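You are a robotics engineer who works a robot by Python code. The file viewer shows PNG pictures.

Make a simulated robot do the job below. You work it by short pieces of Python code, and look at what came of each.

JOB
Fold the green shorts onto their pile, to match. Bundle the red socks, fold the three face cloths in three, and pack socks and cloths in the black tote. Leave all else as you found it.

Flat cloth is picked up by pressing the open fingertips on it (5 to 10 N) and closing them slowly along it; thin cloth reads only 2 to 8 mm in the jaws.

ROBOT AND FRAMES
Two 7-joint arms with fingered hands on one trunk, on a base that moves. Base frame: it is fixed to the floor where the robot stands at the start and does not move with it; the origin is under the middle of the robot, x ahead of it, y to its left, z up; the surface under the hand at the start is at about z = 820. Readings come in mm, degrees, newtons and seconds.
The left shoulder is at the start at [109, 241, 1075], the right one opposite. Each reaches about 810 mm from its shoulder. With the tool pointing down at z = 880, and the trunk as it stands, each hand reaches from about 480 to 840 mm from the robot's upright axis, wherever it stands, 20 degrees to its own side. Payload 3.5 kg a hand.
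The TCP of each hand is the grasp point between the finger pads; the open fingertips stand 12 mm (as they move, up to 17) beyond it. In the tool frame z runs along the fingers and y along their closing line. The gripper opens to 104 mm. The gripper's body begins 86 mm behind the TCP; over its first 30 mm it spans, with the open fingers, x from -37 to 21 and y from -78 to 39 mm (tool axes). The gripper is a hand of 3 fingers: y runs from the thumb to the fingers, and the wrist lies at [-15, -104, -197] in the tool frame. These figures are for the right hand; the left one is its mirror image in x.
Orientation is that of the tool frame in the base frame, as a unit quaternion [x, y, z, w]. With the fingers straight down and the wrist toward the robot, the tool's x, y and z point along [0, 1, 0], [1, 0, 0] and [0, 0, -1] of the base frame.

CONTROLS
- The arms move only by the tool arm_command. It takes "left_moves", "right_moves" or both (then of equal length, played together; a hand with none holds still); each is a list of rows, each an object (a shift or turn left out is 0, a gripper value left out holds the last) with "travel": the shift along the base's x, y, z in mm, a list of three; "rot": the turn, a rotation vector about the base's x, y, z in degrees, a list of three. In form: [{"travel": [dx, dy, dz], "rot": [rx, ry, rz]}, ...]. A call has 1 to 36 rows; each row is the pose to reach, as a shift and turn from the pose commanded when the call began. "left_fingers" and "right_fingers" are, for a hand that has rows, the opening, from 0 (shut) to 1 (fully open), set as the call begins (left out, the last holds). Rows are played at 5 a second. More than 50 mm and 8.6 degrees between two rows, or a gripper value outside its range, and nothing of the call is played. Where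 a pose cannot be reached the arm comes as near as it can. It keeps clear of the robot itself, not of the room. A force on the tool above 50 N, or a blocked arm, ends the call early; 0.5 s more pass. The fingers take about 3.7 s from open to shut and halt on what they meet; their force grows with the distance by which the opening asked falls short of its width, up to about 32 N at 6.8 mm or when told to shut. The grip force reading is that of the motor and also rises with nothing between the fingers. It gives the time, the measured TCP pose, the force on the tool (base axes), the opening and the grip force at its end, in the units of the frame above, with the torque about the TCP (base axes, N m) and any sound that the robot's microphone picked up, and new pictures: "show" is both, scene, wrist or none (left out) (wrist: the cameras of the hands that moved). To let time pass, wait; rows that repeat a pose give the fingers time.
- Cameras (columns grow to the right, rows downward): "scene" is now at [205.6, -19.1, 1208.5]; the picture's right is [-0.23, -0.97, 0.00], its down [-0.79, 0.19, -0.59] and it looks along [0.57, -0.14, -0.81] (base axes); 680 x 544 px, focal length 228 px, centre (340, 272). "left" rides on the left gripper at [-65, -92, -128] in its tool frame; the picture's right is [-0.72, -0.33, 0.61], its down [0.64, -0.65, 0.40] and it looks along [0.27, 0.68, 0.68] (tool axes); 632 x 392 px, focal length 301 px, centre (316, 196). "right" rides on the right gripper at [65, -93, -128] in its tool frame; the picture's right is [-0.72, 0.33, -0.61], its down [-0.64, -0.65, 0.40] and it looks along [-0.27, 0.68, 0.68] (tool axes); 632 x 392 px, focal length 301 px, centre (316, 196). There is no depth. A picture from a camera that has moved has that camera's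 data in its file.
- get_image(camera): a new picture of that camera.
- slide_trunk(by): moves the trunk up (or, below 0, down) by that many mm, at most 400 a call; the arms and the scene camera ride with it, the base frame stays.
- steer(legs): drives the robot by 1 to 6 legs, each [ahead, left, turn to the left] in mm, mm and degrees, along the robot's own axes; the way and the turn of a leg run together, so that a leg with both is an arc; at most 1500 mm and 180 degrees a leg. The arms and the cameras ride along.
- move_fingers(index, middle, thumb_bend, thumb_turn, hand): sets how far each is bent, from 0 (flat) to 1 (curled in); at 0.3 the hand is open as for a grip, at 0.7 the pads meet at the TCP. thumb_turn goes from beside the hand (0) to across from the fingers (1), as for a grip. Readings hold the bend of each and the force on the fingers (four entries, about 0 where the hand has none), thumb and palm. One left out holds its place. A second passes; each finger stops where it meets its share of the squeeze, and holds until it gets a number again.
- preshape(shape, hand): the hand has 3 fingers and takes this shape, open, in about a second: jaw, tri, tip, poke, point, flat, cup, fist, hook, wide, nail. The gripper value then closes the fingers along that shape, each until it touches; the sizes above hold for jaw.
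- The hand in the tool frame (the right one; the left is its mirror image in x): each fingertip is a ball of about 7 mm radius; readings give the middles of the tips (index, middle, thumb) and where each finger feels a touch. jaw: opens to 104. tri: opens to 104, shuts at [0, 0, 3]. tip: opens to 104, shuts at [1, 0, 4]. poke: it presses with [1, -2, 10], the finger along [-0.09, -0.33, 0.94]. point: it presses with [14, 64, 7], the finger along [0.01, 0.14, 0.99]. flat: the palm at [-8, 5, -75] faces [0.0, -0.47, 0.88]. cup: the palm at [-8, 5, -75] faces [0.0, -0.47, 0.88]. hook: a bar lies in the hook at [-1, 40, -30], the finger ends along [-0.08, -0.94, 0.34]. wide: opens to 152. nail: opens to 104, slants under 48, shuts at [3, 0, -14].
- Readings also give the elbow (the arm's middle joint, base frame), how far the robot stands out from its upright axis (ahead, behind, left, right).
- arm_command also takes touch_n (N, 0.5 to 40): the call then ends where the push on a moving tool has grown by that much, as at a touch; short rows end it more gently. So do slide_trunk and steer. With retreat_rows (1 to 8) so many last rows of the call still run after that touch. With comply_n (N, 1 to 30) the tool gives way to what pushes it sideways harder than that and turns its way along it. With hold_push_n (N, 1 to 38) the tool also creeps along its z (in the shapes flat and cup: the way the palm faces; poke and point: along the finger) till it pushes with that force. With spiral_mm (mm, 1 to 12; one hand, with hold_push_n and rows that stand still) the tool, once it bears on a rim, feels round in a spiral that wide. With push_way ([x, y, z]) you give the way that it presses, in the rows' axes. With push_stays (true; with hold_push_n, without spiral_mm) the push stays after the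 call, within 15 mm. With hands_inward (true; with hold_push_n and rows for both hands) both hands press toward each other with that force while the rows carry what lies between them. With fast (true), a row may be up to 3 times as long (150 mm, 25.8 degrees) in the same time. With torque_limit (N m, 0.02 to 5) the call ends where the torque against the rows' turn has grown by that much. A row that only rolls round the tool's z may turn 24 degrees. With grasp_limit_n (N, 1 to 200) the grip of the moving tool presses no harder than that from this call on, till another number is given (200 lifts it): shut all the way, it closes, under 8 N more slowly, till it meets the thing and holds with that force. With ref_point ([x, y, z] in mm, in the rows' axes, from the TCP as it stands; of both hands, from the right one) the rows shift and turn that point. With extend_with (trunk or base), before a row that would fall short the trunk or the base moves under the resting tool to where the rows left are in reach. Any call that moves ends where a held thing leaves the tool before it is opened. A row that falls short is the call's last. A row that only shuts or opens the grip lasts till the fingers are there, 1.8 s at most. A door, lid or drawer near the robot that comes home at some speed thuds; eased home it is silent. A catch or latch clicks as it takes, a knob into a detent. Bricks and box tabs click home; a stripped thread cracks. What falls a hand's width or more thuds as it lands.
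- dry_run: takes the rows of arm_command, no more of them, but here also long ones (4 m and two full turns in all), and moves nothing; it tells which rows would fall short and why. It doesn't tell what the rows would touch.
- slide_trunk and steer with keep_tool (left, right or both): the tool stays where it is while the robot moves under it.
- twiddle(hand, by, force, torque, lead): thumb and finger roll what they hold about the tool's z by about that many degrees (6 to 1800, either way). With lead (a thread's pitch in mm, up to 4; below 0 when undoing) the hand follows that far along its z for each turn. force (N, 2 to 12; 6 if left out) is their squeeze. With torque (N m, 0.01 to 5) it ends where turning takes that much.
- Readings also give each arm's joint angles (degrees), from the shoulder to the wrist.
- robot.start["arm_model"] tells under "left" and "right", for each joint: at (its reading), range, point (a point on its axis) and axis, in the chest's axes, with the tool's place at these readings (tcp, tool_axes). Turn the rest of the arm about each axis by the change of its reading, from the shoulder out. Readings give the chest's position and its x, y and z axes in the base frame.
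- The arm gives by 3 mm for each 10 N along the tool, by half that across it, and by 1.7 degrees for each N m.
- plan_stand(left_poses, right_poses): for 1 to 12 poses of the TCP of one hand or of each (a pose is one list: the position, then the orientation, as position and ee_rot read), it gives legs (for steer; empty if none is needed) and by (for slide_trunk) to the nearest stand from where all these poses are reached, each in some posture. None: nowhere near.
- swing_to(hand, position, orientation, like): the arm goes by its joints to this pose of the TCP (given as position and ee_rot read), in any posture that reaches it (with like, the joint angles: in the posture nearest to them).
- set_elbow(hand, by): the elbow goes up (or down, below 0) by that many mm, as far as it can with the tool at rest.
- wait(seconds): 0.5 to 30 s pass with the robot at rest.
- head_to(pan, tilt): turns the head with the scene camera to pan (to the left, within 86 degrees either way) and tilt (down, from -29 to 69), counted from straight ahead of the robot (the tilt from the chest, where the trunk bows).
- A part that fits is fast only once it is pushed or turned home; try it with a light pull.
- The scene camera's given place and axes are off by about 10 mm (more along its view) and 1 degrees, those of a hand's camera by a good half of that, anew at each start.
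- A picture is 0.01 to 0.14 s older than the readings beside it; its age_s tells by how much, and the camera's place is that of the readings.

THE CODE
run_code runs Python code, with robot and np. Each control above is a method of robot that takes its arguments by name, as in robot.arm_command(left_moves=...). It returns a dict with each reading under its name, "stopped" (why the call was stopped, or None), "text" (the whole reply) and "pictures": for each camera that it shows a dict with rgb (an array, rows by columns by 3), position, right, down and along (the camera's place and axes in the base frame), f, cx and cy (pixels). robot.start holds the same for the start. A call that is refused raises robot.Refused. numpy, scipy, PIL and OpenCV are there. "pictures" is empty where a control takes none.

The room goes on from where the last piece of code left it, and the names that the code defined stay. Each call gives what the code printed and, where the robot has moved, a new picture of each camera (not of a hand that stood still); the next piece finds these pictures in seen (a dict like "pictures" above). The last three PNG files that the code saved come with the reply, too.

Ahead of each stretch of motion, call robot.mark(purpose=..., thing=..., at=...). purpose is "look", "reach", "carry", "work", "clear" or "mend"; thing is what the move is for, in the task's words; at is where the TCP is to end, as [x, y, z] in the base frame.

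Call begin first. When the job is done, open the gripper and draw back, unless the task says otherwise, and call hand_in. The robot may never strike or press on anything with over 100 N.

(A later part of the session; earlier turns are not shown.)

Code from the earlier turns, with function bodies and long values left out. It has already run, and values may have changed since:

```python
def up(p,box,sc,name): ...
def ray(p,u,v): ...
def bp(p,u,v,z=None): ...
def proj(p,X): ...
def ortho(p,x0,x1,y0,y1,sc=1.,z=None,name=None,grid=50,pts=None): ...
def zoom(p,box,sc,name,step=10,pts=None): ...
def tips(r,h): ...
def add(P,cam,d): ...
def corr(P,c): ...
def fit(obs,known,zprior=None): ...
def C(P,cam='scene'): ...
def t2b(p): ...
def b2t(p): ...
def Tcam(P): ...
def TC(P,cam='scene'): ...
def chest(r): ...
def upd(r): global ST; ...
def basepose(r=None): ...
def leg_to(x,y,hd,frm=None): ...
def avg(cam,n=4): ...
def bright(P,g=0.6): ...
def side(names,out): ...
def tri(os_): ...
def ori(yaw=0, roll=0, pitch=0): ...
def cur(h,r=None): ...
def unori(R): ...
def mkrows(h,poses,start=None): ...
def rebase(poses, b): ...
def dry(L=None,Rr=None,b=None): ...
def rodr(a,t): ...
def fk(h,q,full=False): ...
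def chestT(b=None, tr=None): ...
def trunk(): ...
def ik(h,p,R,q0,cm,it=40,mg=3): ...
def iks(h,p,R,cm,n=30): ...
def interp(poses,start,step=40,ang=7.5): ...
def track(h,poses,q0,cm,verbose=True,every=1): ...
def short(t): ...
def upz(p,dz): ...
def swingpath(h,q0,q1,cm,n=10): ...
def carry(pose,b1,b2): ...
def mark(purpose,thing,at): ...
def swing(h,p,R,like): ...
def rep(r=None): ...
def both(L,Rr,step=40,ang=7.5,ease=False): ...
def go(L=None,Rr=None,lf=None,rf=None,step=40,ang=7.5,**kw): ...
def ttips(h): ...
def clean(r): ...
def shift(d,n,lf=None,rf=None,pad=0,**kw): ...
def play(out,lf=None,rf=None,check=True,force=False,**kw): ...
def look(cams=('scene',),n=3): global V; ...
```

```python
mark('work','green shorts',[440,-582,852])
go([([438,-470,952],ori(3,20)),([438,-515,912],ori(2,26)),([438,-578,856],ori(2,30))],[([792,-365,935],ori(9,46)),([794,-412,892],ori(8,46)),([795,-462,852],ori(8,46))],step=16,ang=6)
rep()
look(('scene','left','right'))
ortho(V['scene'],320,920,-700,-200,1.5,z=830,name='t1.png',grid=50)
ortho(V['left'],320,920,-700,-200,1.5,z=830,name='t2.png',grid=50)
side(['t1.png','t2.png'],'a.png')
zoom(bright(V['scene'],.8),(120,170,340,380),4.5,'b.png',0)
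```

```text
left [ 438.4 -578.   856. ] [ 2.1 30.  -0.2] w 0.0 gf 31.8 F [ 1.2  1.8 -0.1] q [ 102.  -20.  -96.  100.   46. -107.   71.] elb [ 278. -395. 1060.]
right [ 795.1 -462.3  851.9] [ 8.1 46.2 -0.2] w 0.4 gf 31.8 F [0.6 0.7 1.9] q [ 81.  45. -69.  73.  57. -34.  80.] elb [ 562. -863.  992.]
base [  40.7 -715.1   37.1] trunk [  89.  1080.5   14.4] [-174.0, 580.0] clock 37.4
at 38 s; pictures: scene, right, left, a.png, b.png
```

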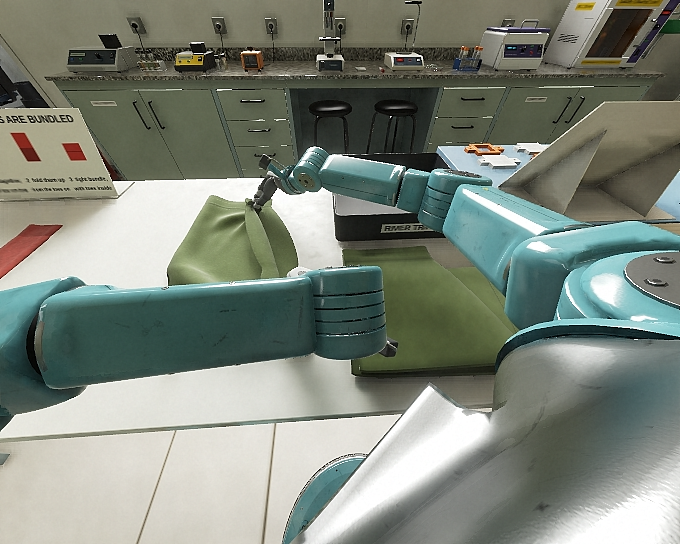

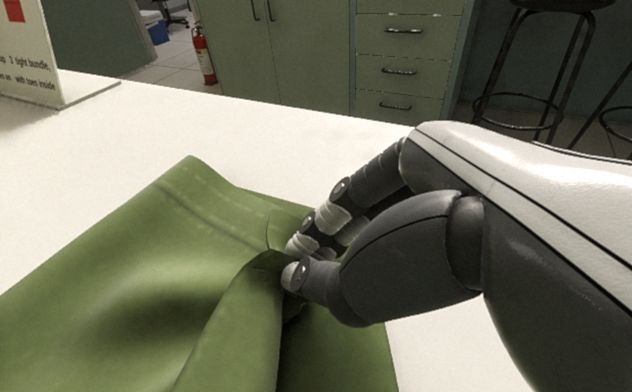

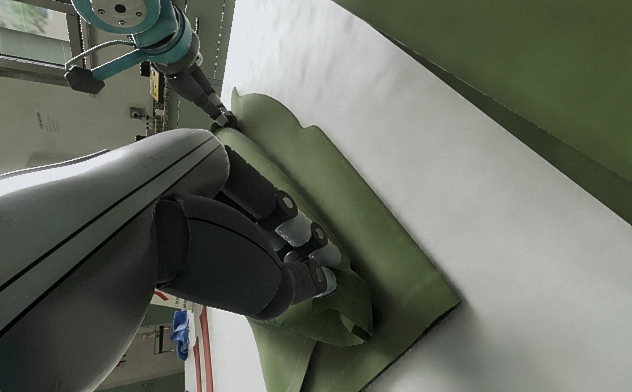

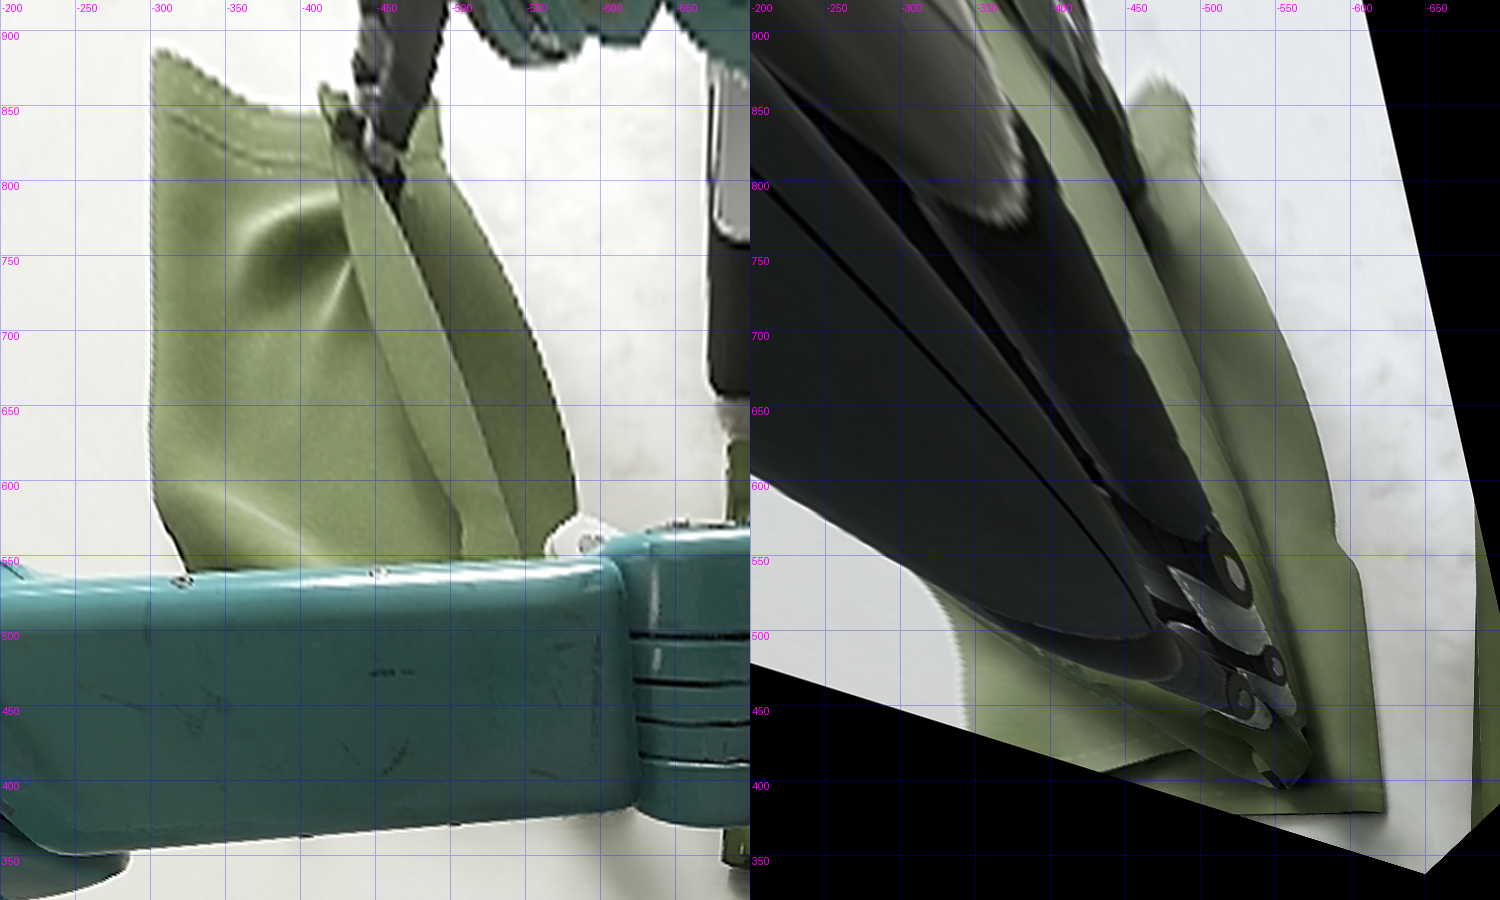

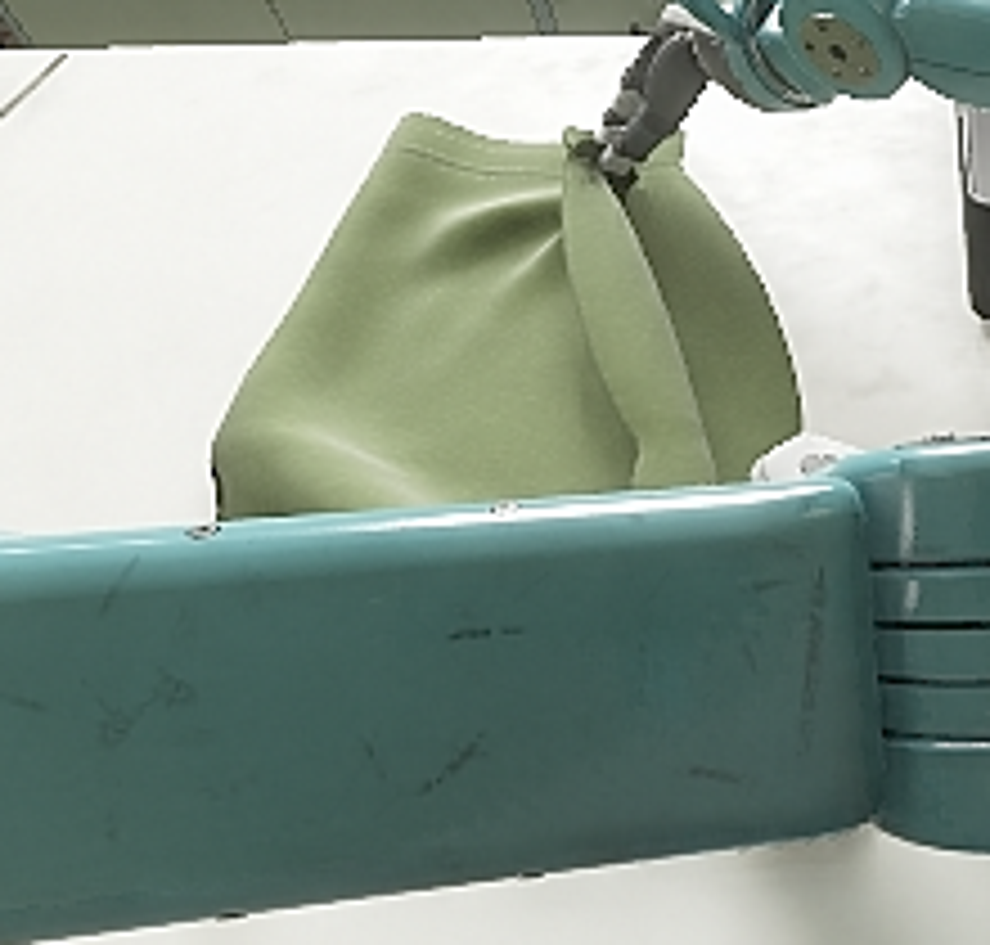

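```python
mark('clear','green shorts',[445,-560,950])
shift({'left':[0,-2,4],'right':[0,-5,4]},5,lf=.4,rf=.4,pad=1)
rep()
look(('scene','left','right'));zoom(bright(V['scene'],.8),(120,170,340,380),4,'a.png',0)
go([([440,-585,900],ori(0,22)),([480,-520,960],ori(10,0))],[([792,-495,890],ori(8,40)),([740,-620,970],ori(25,10))],step=[20,35])
rep()
```

```text
left [ 438.1 -579.5  859.5] [ 2.1 29.9 -0.2] w 42.5 gf 0.0 F [-0.4  1.7 -0.1] q [ 102.  -20.  -96.  100.   46. -107.   70.] elb [ 278. -396. 1062.]
right [ 795.2 -466.5  856. ] [ 8.  46.1 -0.3] w 41.8 gf 0.0 F [1.4 0.4 1.9] q [ 81.  45. -69.  74.  58. -35.  79.] elb [ 562. -867.  993.]
base [  40.7 -715.1   37.1] trunk [  88.9 1080.5   14.4] [-174.0, 580.0] clock 38.9
left [ 480.2 -520.1  960.6] [9.8 0.1 0.2] w 42.5 gf 0.0 F [0.4 0.4 0.4] q [113.   3. -83. 103.  64. -85.  74.] elb [ 228. -287. 1125.]
right [ 739.3 -621.4  969.8] [25.2  9.9  0.2] w 41.8 gf 0.1 F [0.1 0.2 0.5] q [101.  64. -70.  98.  70. -75.  49.] elb [ 553. -952. 1077.]
base [  40.7 -715.1   37.1] trunk [  88.8 1080.9   14.4] [-174.0, 580.0] clock 41.0
at 41 s; pictures: scene, right, left, a.png
```

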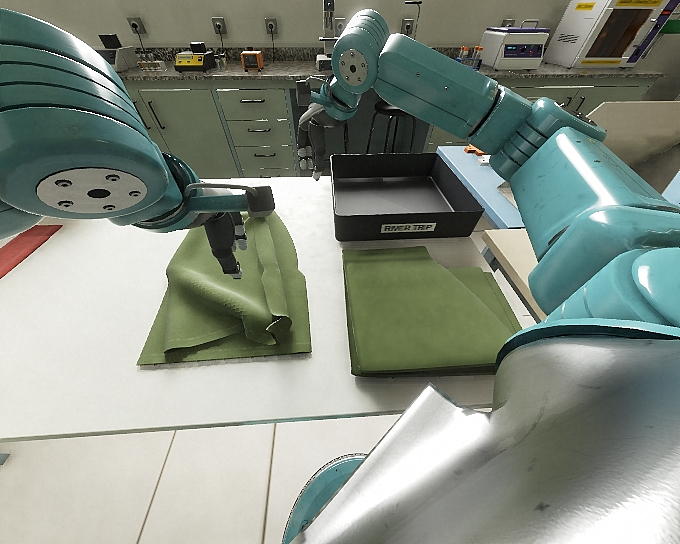

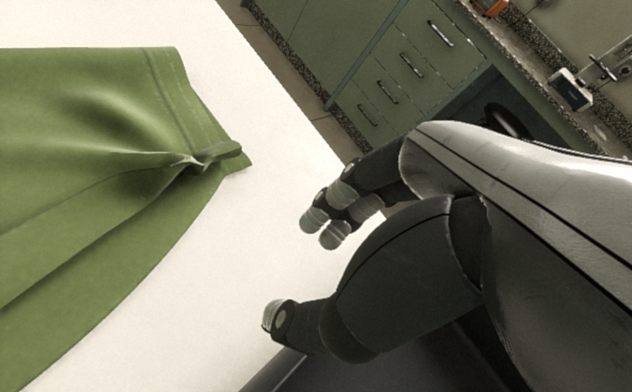

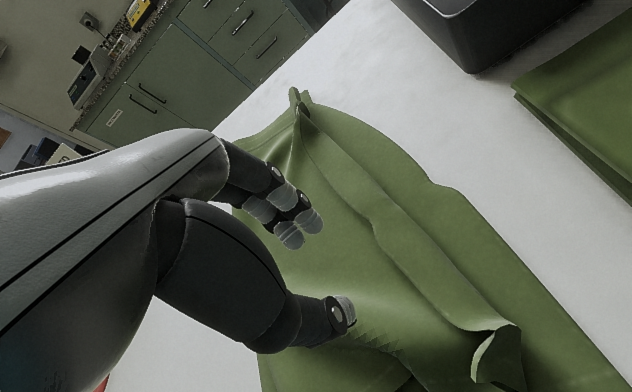

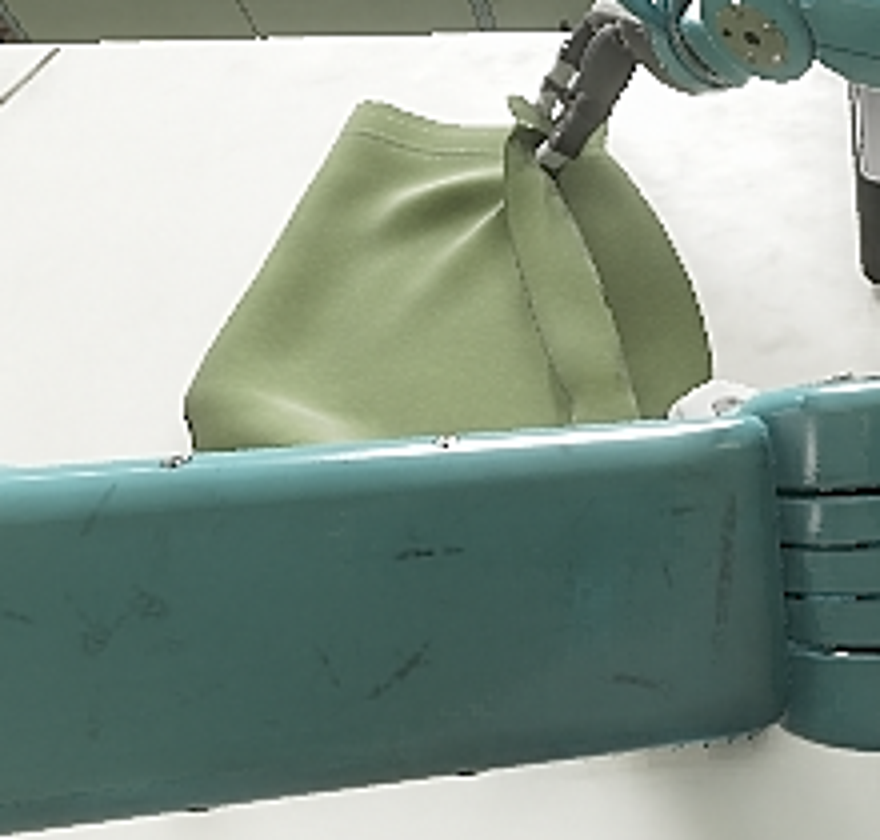

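```python
look(('scene','left','right'))
ortho(V['scene'],340,900,-660,-280,1.5,z=835,name='t1.png',grid=50)
ortho(V['left'],340,900,-660,-280,1.5,z=835,name='t2.png',grid=50)
ortho(V['right'],340,900,-660,-280,1.5,z=835,name='t3.png',grid=50)
side(['t1.png','t2.png','t3.png'],'a.png')
zoom(bright(V['scene'],.8),(130,260,320,375),7,'b.png',10)
zoom(bright(V['left'],.7),(340,240,600,392),3.5,'t1.png',20);zoom(bright(V['right'],.8),(130,90,280,220),4,'t2.png',20);side(['t1.png','t2.png'],'c.png')
```

```text
at 41 s; pictures: a.png, b.png, c.png
```

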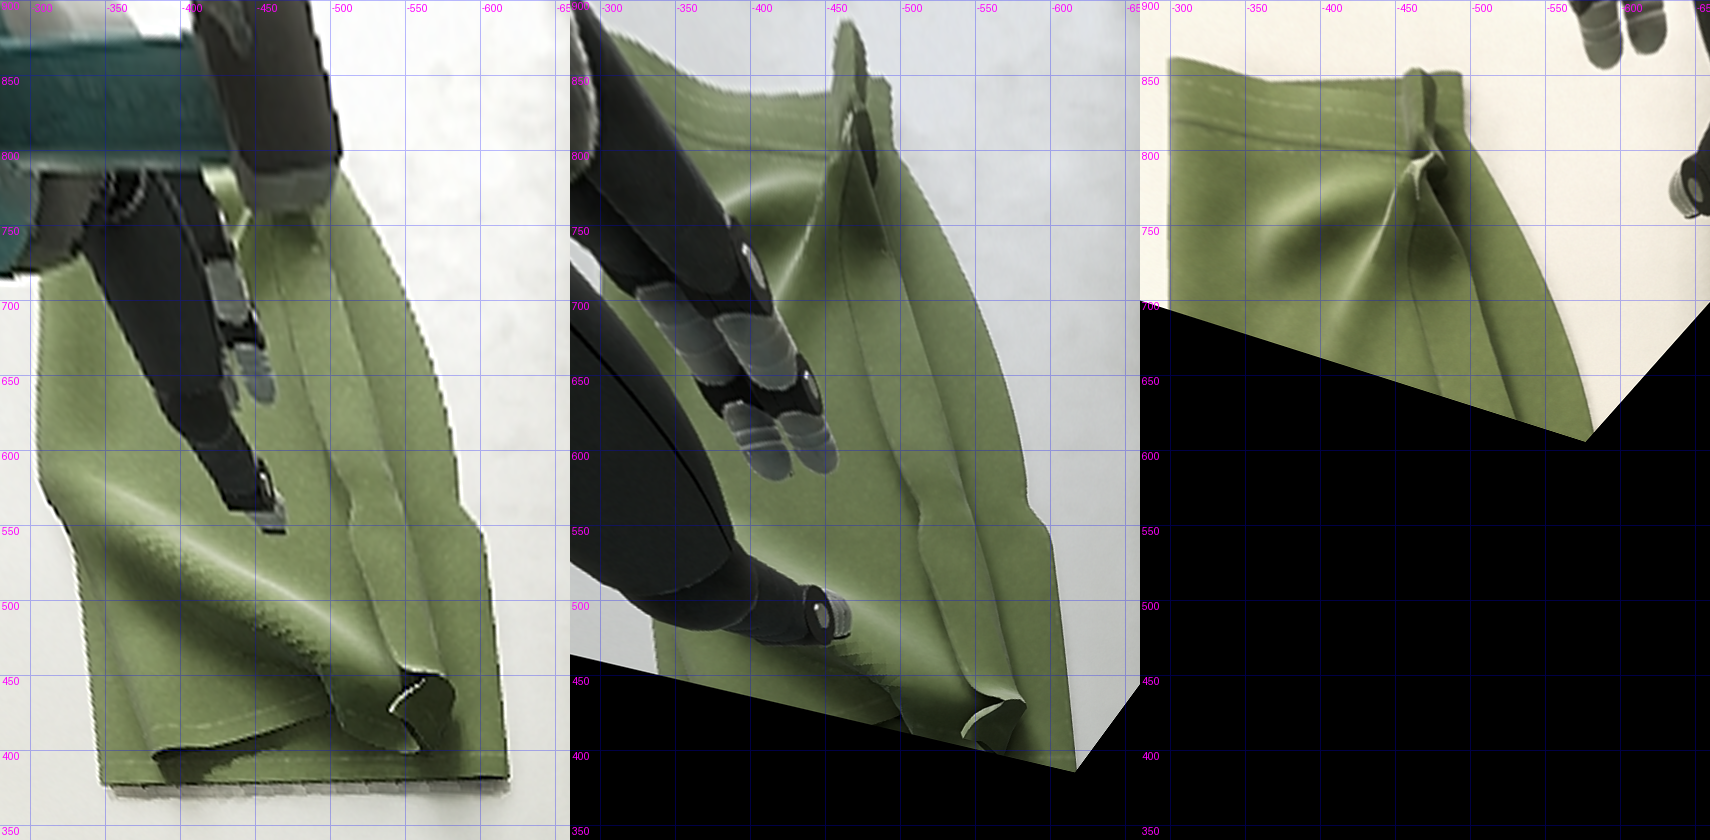

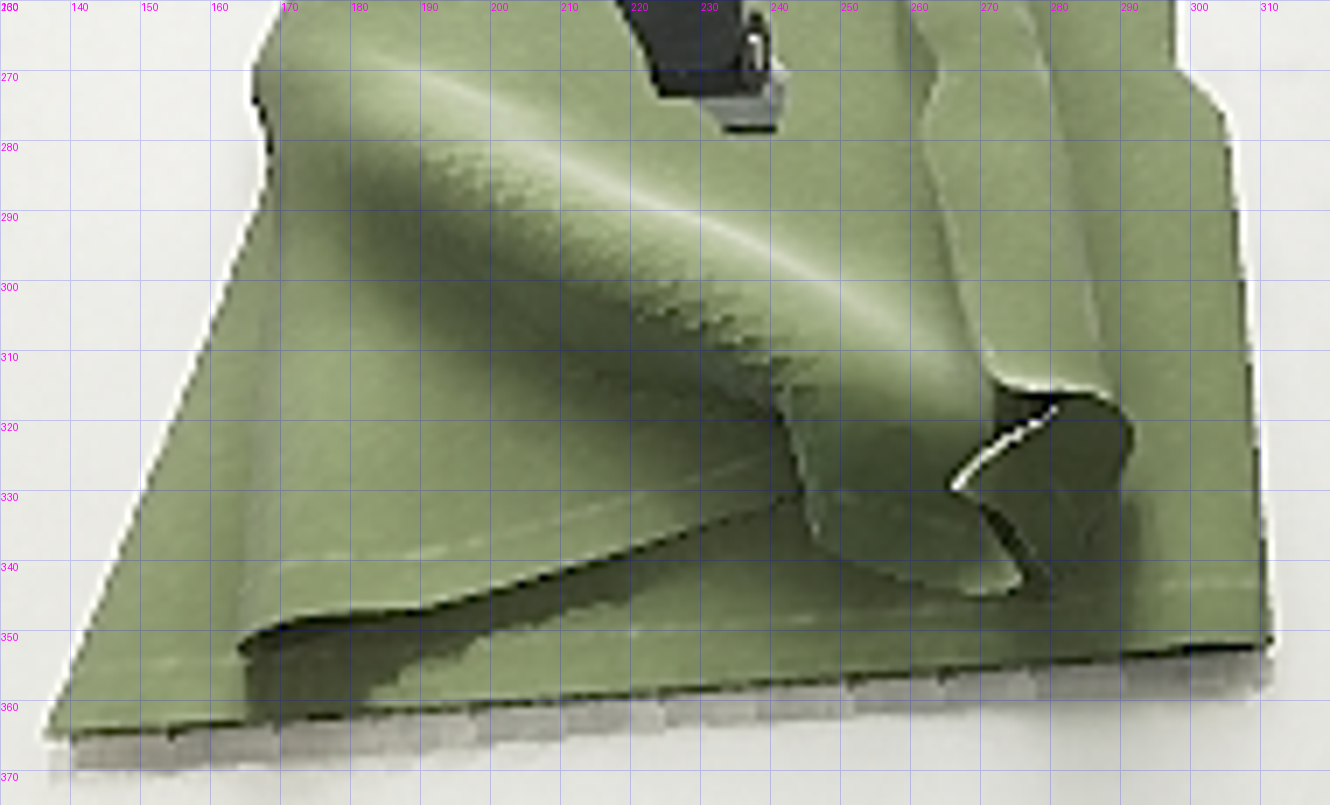

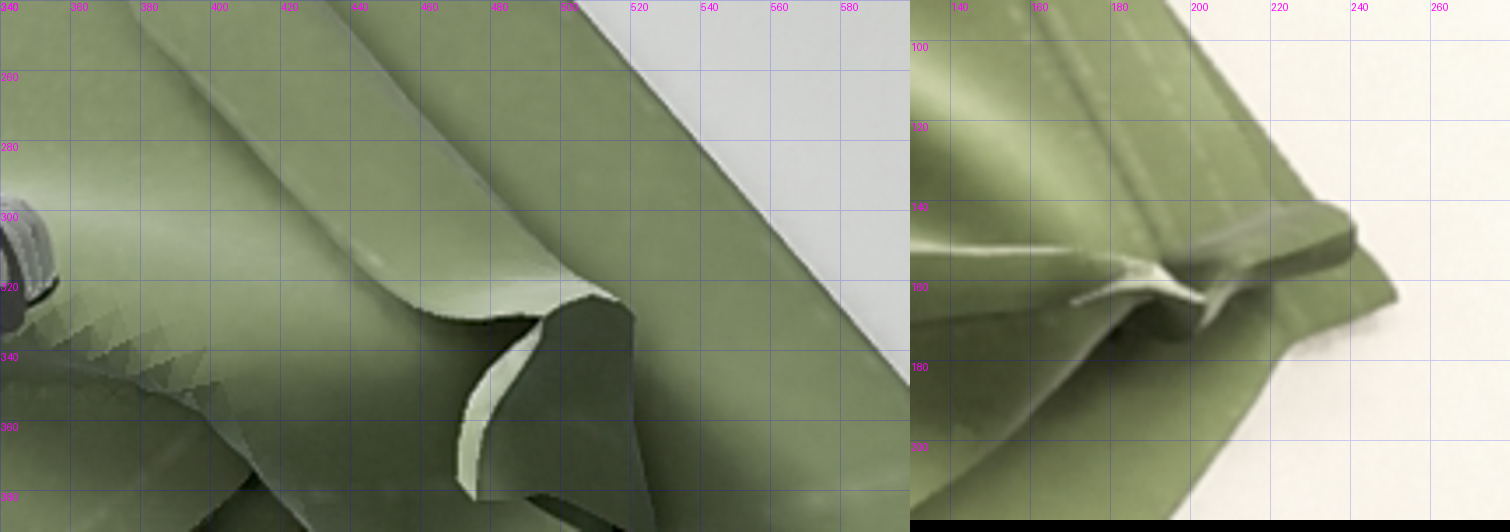

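```python
S_,L_,R_=V['scene'],V['left'],V['right']
print('hem tip',tri([(S_,(266,330)),(L_,(475.5,382))]))
print('side edge end',tri([(S_,(281,318)),(L_,(495,332))]))
print('pleat',tri([(S_,(288.5,317)),(L_,(516,325))]))
print('flap corner',tri([(S_,(272,315)),(L_,(466,330))]))
print('notch',tri([(S_,(264,270)),(L_,(369,221))]),tri([(S_,(261.5,279)),(L_,(379,247))]))
print('waist tip',tri([(R_,(237,141)),(L_,(293,88))]))
print('waist pleat',tri([(R_,(193,156)),(L_,(299,101))]))
print('inner hem',bp(S_,164,353,835))
zoom(bright(L_,.7),(260,70,340,150),9,'t1.png',10);zoom(bright(R_,.8),(170,120,260,200),9,'t2.png',10);side(['t1.png','t2.png'],'a.png')
zoom(bright(L_,.55),(430,300,550,392),8,'t1.png',10);zoom(bright(S_,.55),(250,305,305,355),12,'t2.png',10);side(['t1.png','t2.png'],'b.png')
print(S_['position'],L_['position'],R_['position'])
```

```text
hem tip (array([ 406.7, -550.6,  870.4]), [0.14690084393365813, 0.3747194213854978])
side edge end (array([ 427. , -572.9,  870.4]), [0.6081162304774951, 1.6013972367911968])
pleat (array([ 426.3, -585.5,  873.5]), [0.5733863070204904, 1.5801149166931268])
flap corner (array([ 433.1, -557.8,  870.7]), [0.7146794546760483, 1.7837832980456523])
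notch (array([ 554.6, -517.9,  847.9]), [0.6235063282702369, 1.2408833923088334]) (array([ 514.7, -524.3,  866.8]), [0.5480368183636647, 1.149937428932023])
waist tip (array([ 829. , -480. ,  864.3]), [3.5684937336247367, 2.3664245956257552])
waist pleat (array([ 770.7, -488.9,  874.2]), [3.9808915555943756, 2.4933889858993163])
inner hem [ 394.  -381.8  835. ]
[ 233.4 -654.6 1200. ] [ 396.  -602.5 1092.7] [ 642.5 -622.8 1106.9]
at 41 s; pictures: a.png, b.png
```

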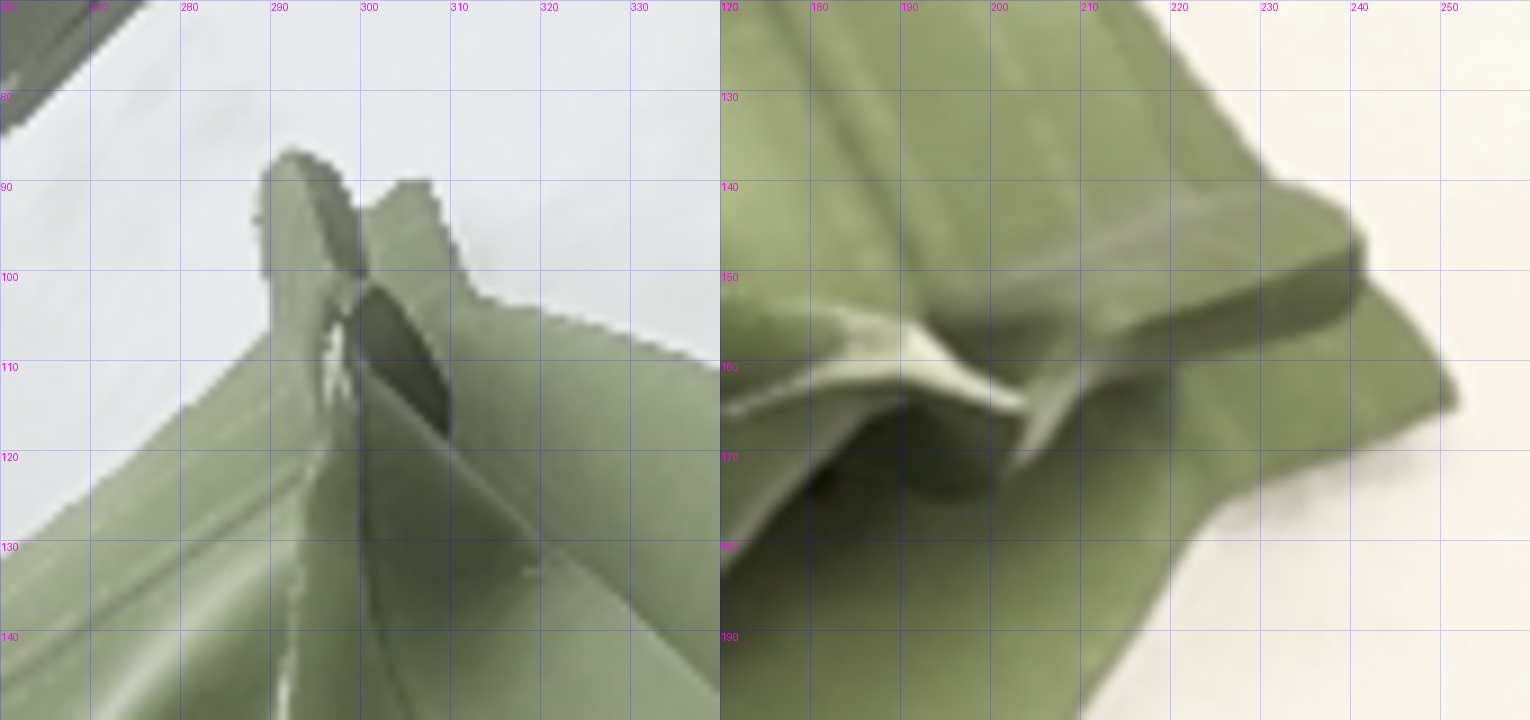

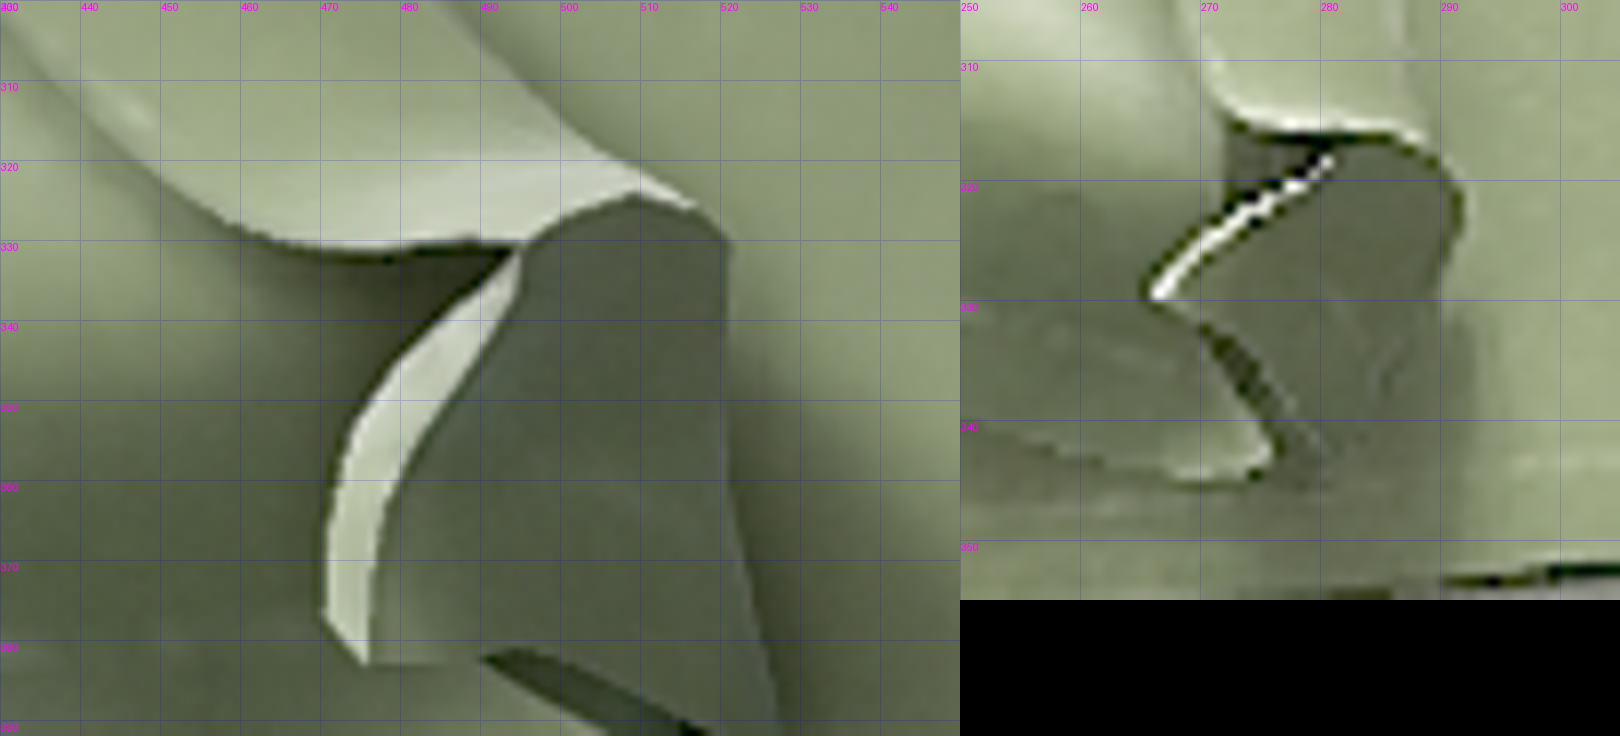

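```python
mark('mend','green shorts',[572,-578,845])
go([([560,-478,890],ori(12,-12)),([585,-470,846],ori(14,-18)),([582,-500,842],ori(14,-18)),([572,-578,845],ori(14,-15))],None,lf=.7,step=[25,14,12,12])
rep()
look(('scene','left','right'))
zoom(bright(V['scene'],.8),(130,180,330,375),5,'a.png',0)
```

```text
left [ 571.2 -577.9  844.9] [ 14.1 -15.3  -0.2] w 73.1 gf 0.0 F [0.9 0.3 0.3] q [ 95.  -8. -88.  80.  50. -65.  76.] elb [ 257. -341. 1027.]
right [ 739.8 -620.7  969.8] [25.2 10.1  0. ] w 41.8 gf 0.1 F [-0.2  0.   1.1] q [101.  64. -70.  98.  71. -75.  49.] elb [ 553. -951. 1077.]
base [  40.7 -715.1   37.1] trunk [  89.  1080.4   14.5] [-174.0, 580.0] clock 45.4
at 45 s; pictures: scene, left, a.png
```

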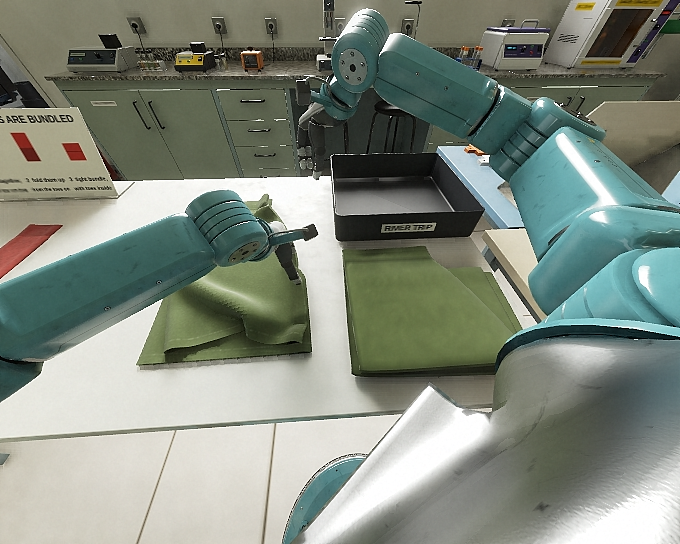

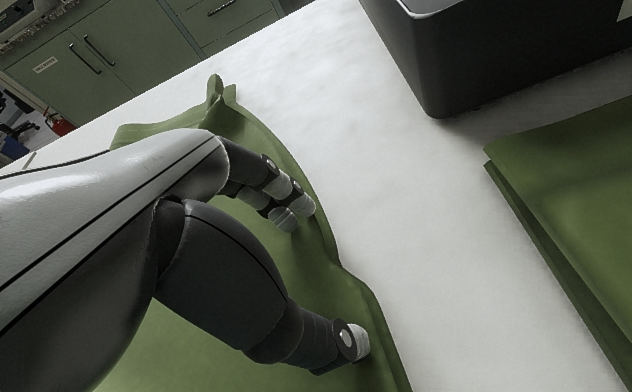

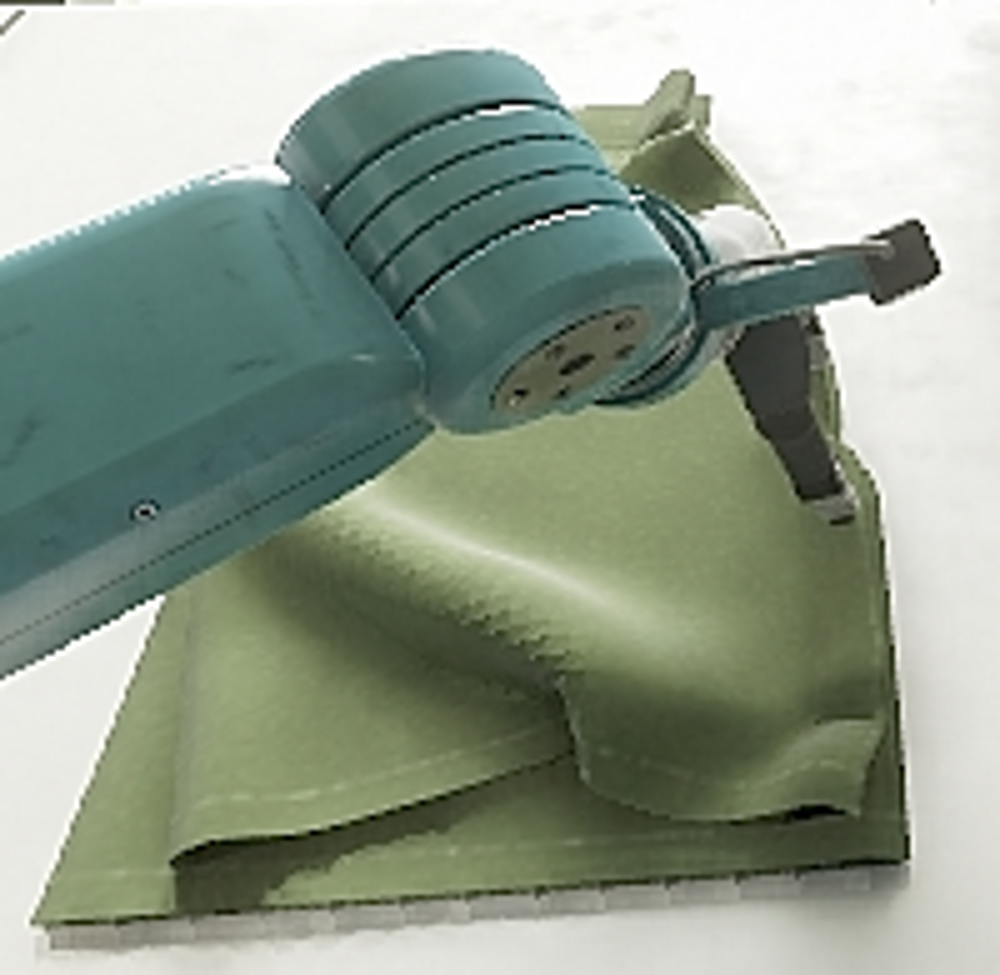

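```python
rep()
look(('scene','left','right'))
ortho(V['right'],680,900,-600,-280,2.5,z=835,name='t1.png',grid=20)
ortho(V['left'],680,900,-600,-280,2.5,z=835,name='t2.png',grid=20)
side(['t1.png','t2.png'],'a.png')
zoom(bright(V['left'],.7),(180,60,280,150),7,'t1.png',10);zoom(bright(V['right'],.8),(150,110,270,210),6.3,'t2.png',10);side(['t1.png','t2.png'],'b.png')
```

```text
left [ 571.2 -577.9  844.9] [ 14.1 -15.3  -0.2] w 73.1 gf 0.0 F [0.9 0.3 0.3] q [ 95.  -8. -88.  80.  50. -65.  76.] elb [ 257. -341. 1027.]
right [ 739.8 -620.7  969.8] [25.2 10.1  0. ] w 41.8 gf 0.1 F [-0.2  0.   1.1] q [101.  64. -70.  98.  71. -75.  49.] elb [ 553. -951. 1077.]
base [  40.7 -715.1   37.1] trunk [  89.  1080.4   14.5] [-174.0, 580.0] clock 45.4
at 45 s; pictures: a.png, b.png
```

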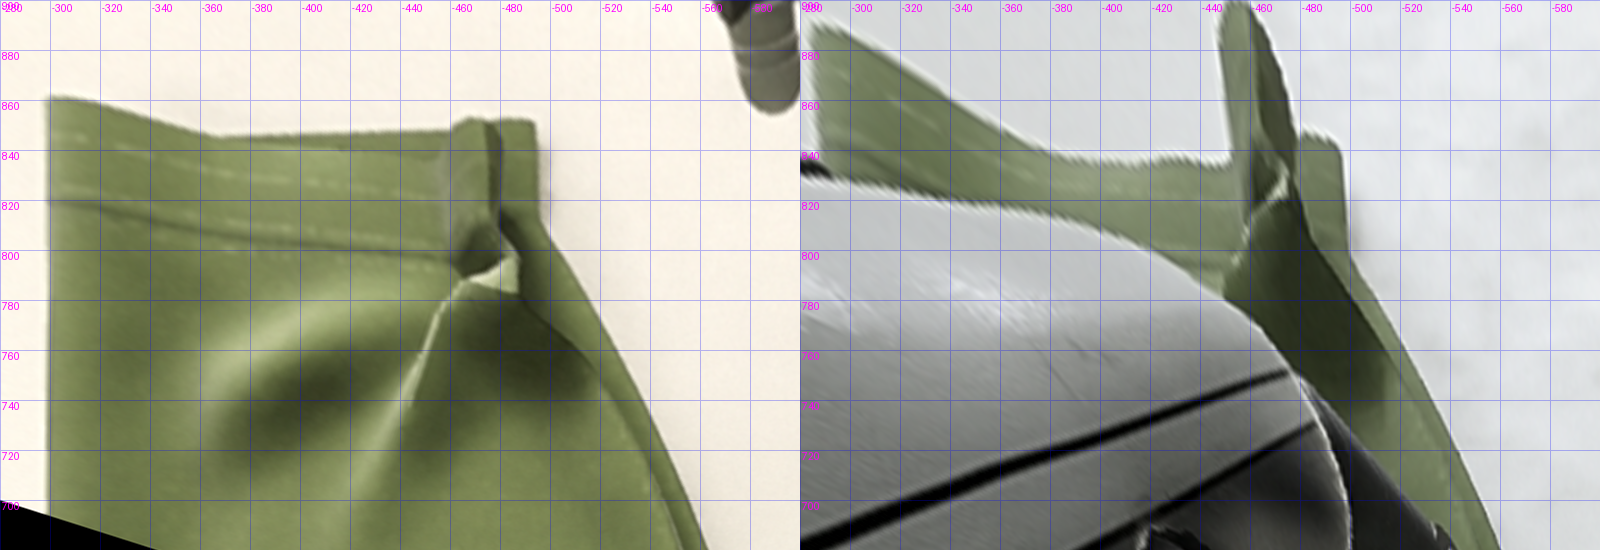

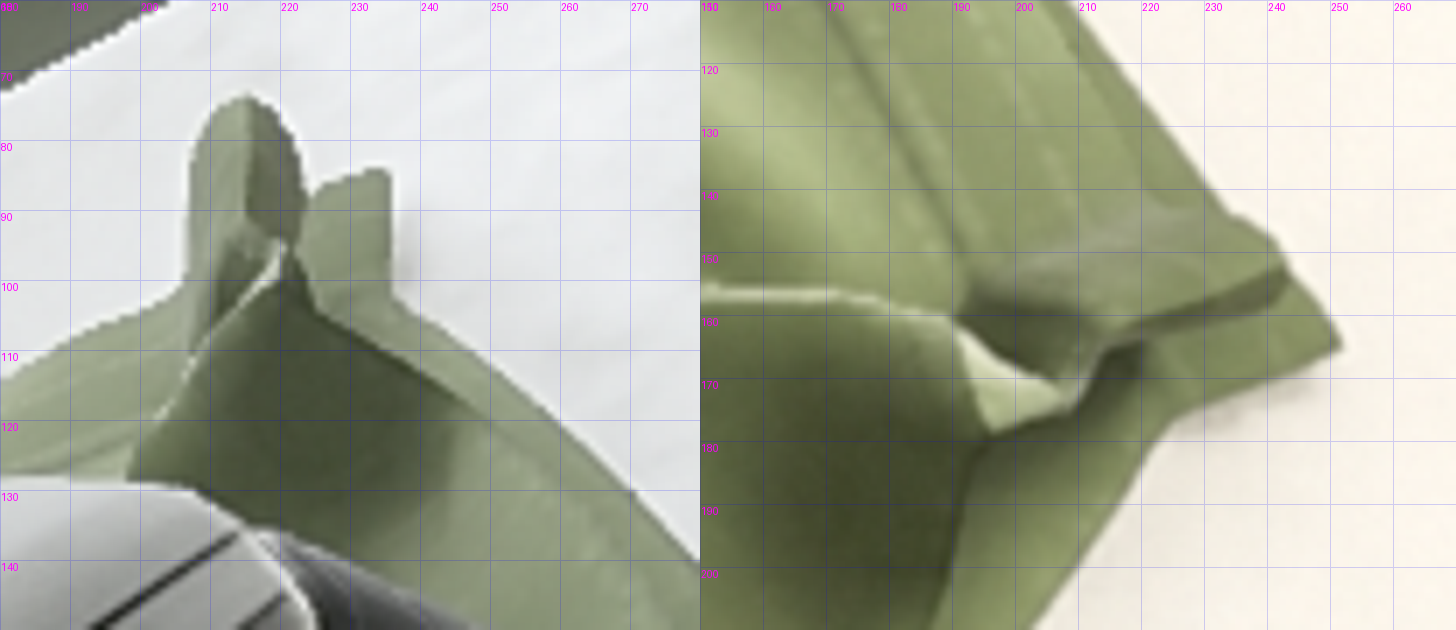

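```python
mark('mend','green shorts',[838,-508,846])
go([([555,-560,890],ori(16,-10)),([500,-420,920],ori(25,-4)),([470,-330,925],ori(32,0)),([455,-285,925],ori(36,0))],
   [([775,-500,925],ori(18,8)),([797,-436,865],ori(12,5)),([803,-447,845],ori(12,5)),([838,-508,845],ori(12,8))],lf=.6,rf=.05,step=[35,35,30,14])
rep()
look(('scene','left','right'))
zoom(bright(V['scene'],.8),(130,170,330,375),5,'a.png',0)
```

```text
left [ 455.5 -285.2  925. ] [36.  -0.   0.2] w 61.9 gf 0.0 F [1.  0.4 0.4] q [107.  30. -84. 104.  58. -85.  73.] elb [ 125. -190. 1090.]
right [ 838.2 -507.8  845.6] [12.   7.9 -0. ] w 4.0 gf 0.1 F [0.2 0.8 0.5] q [ 96.  32. -78.  52.  56. -60.  53.] elb [ 568. -787. 1040.]
base [  40.7 -715.1   37.1] trunk [  88.9 1080.7   14.4] [-174.0, 580.0] clock 49.6
at 50 s; pictures: scene, right, left, a.png
```

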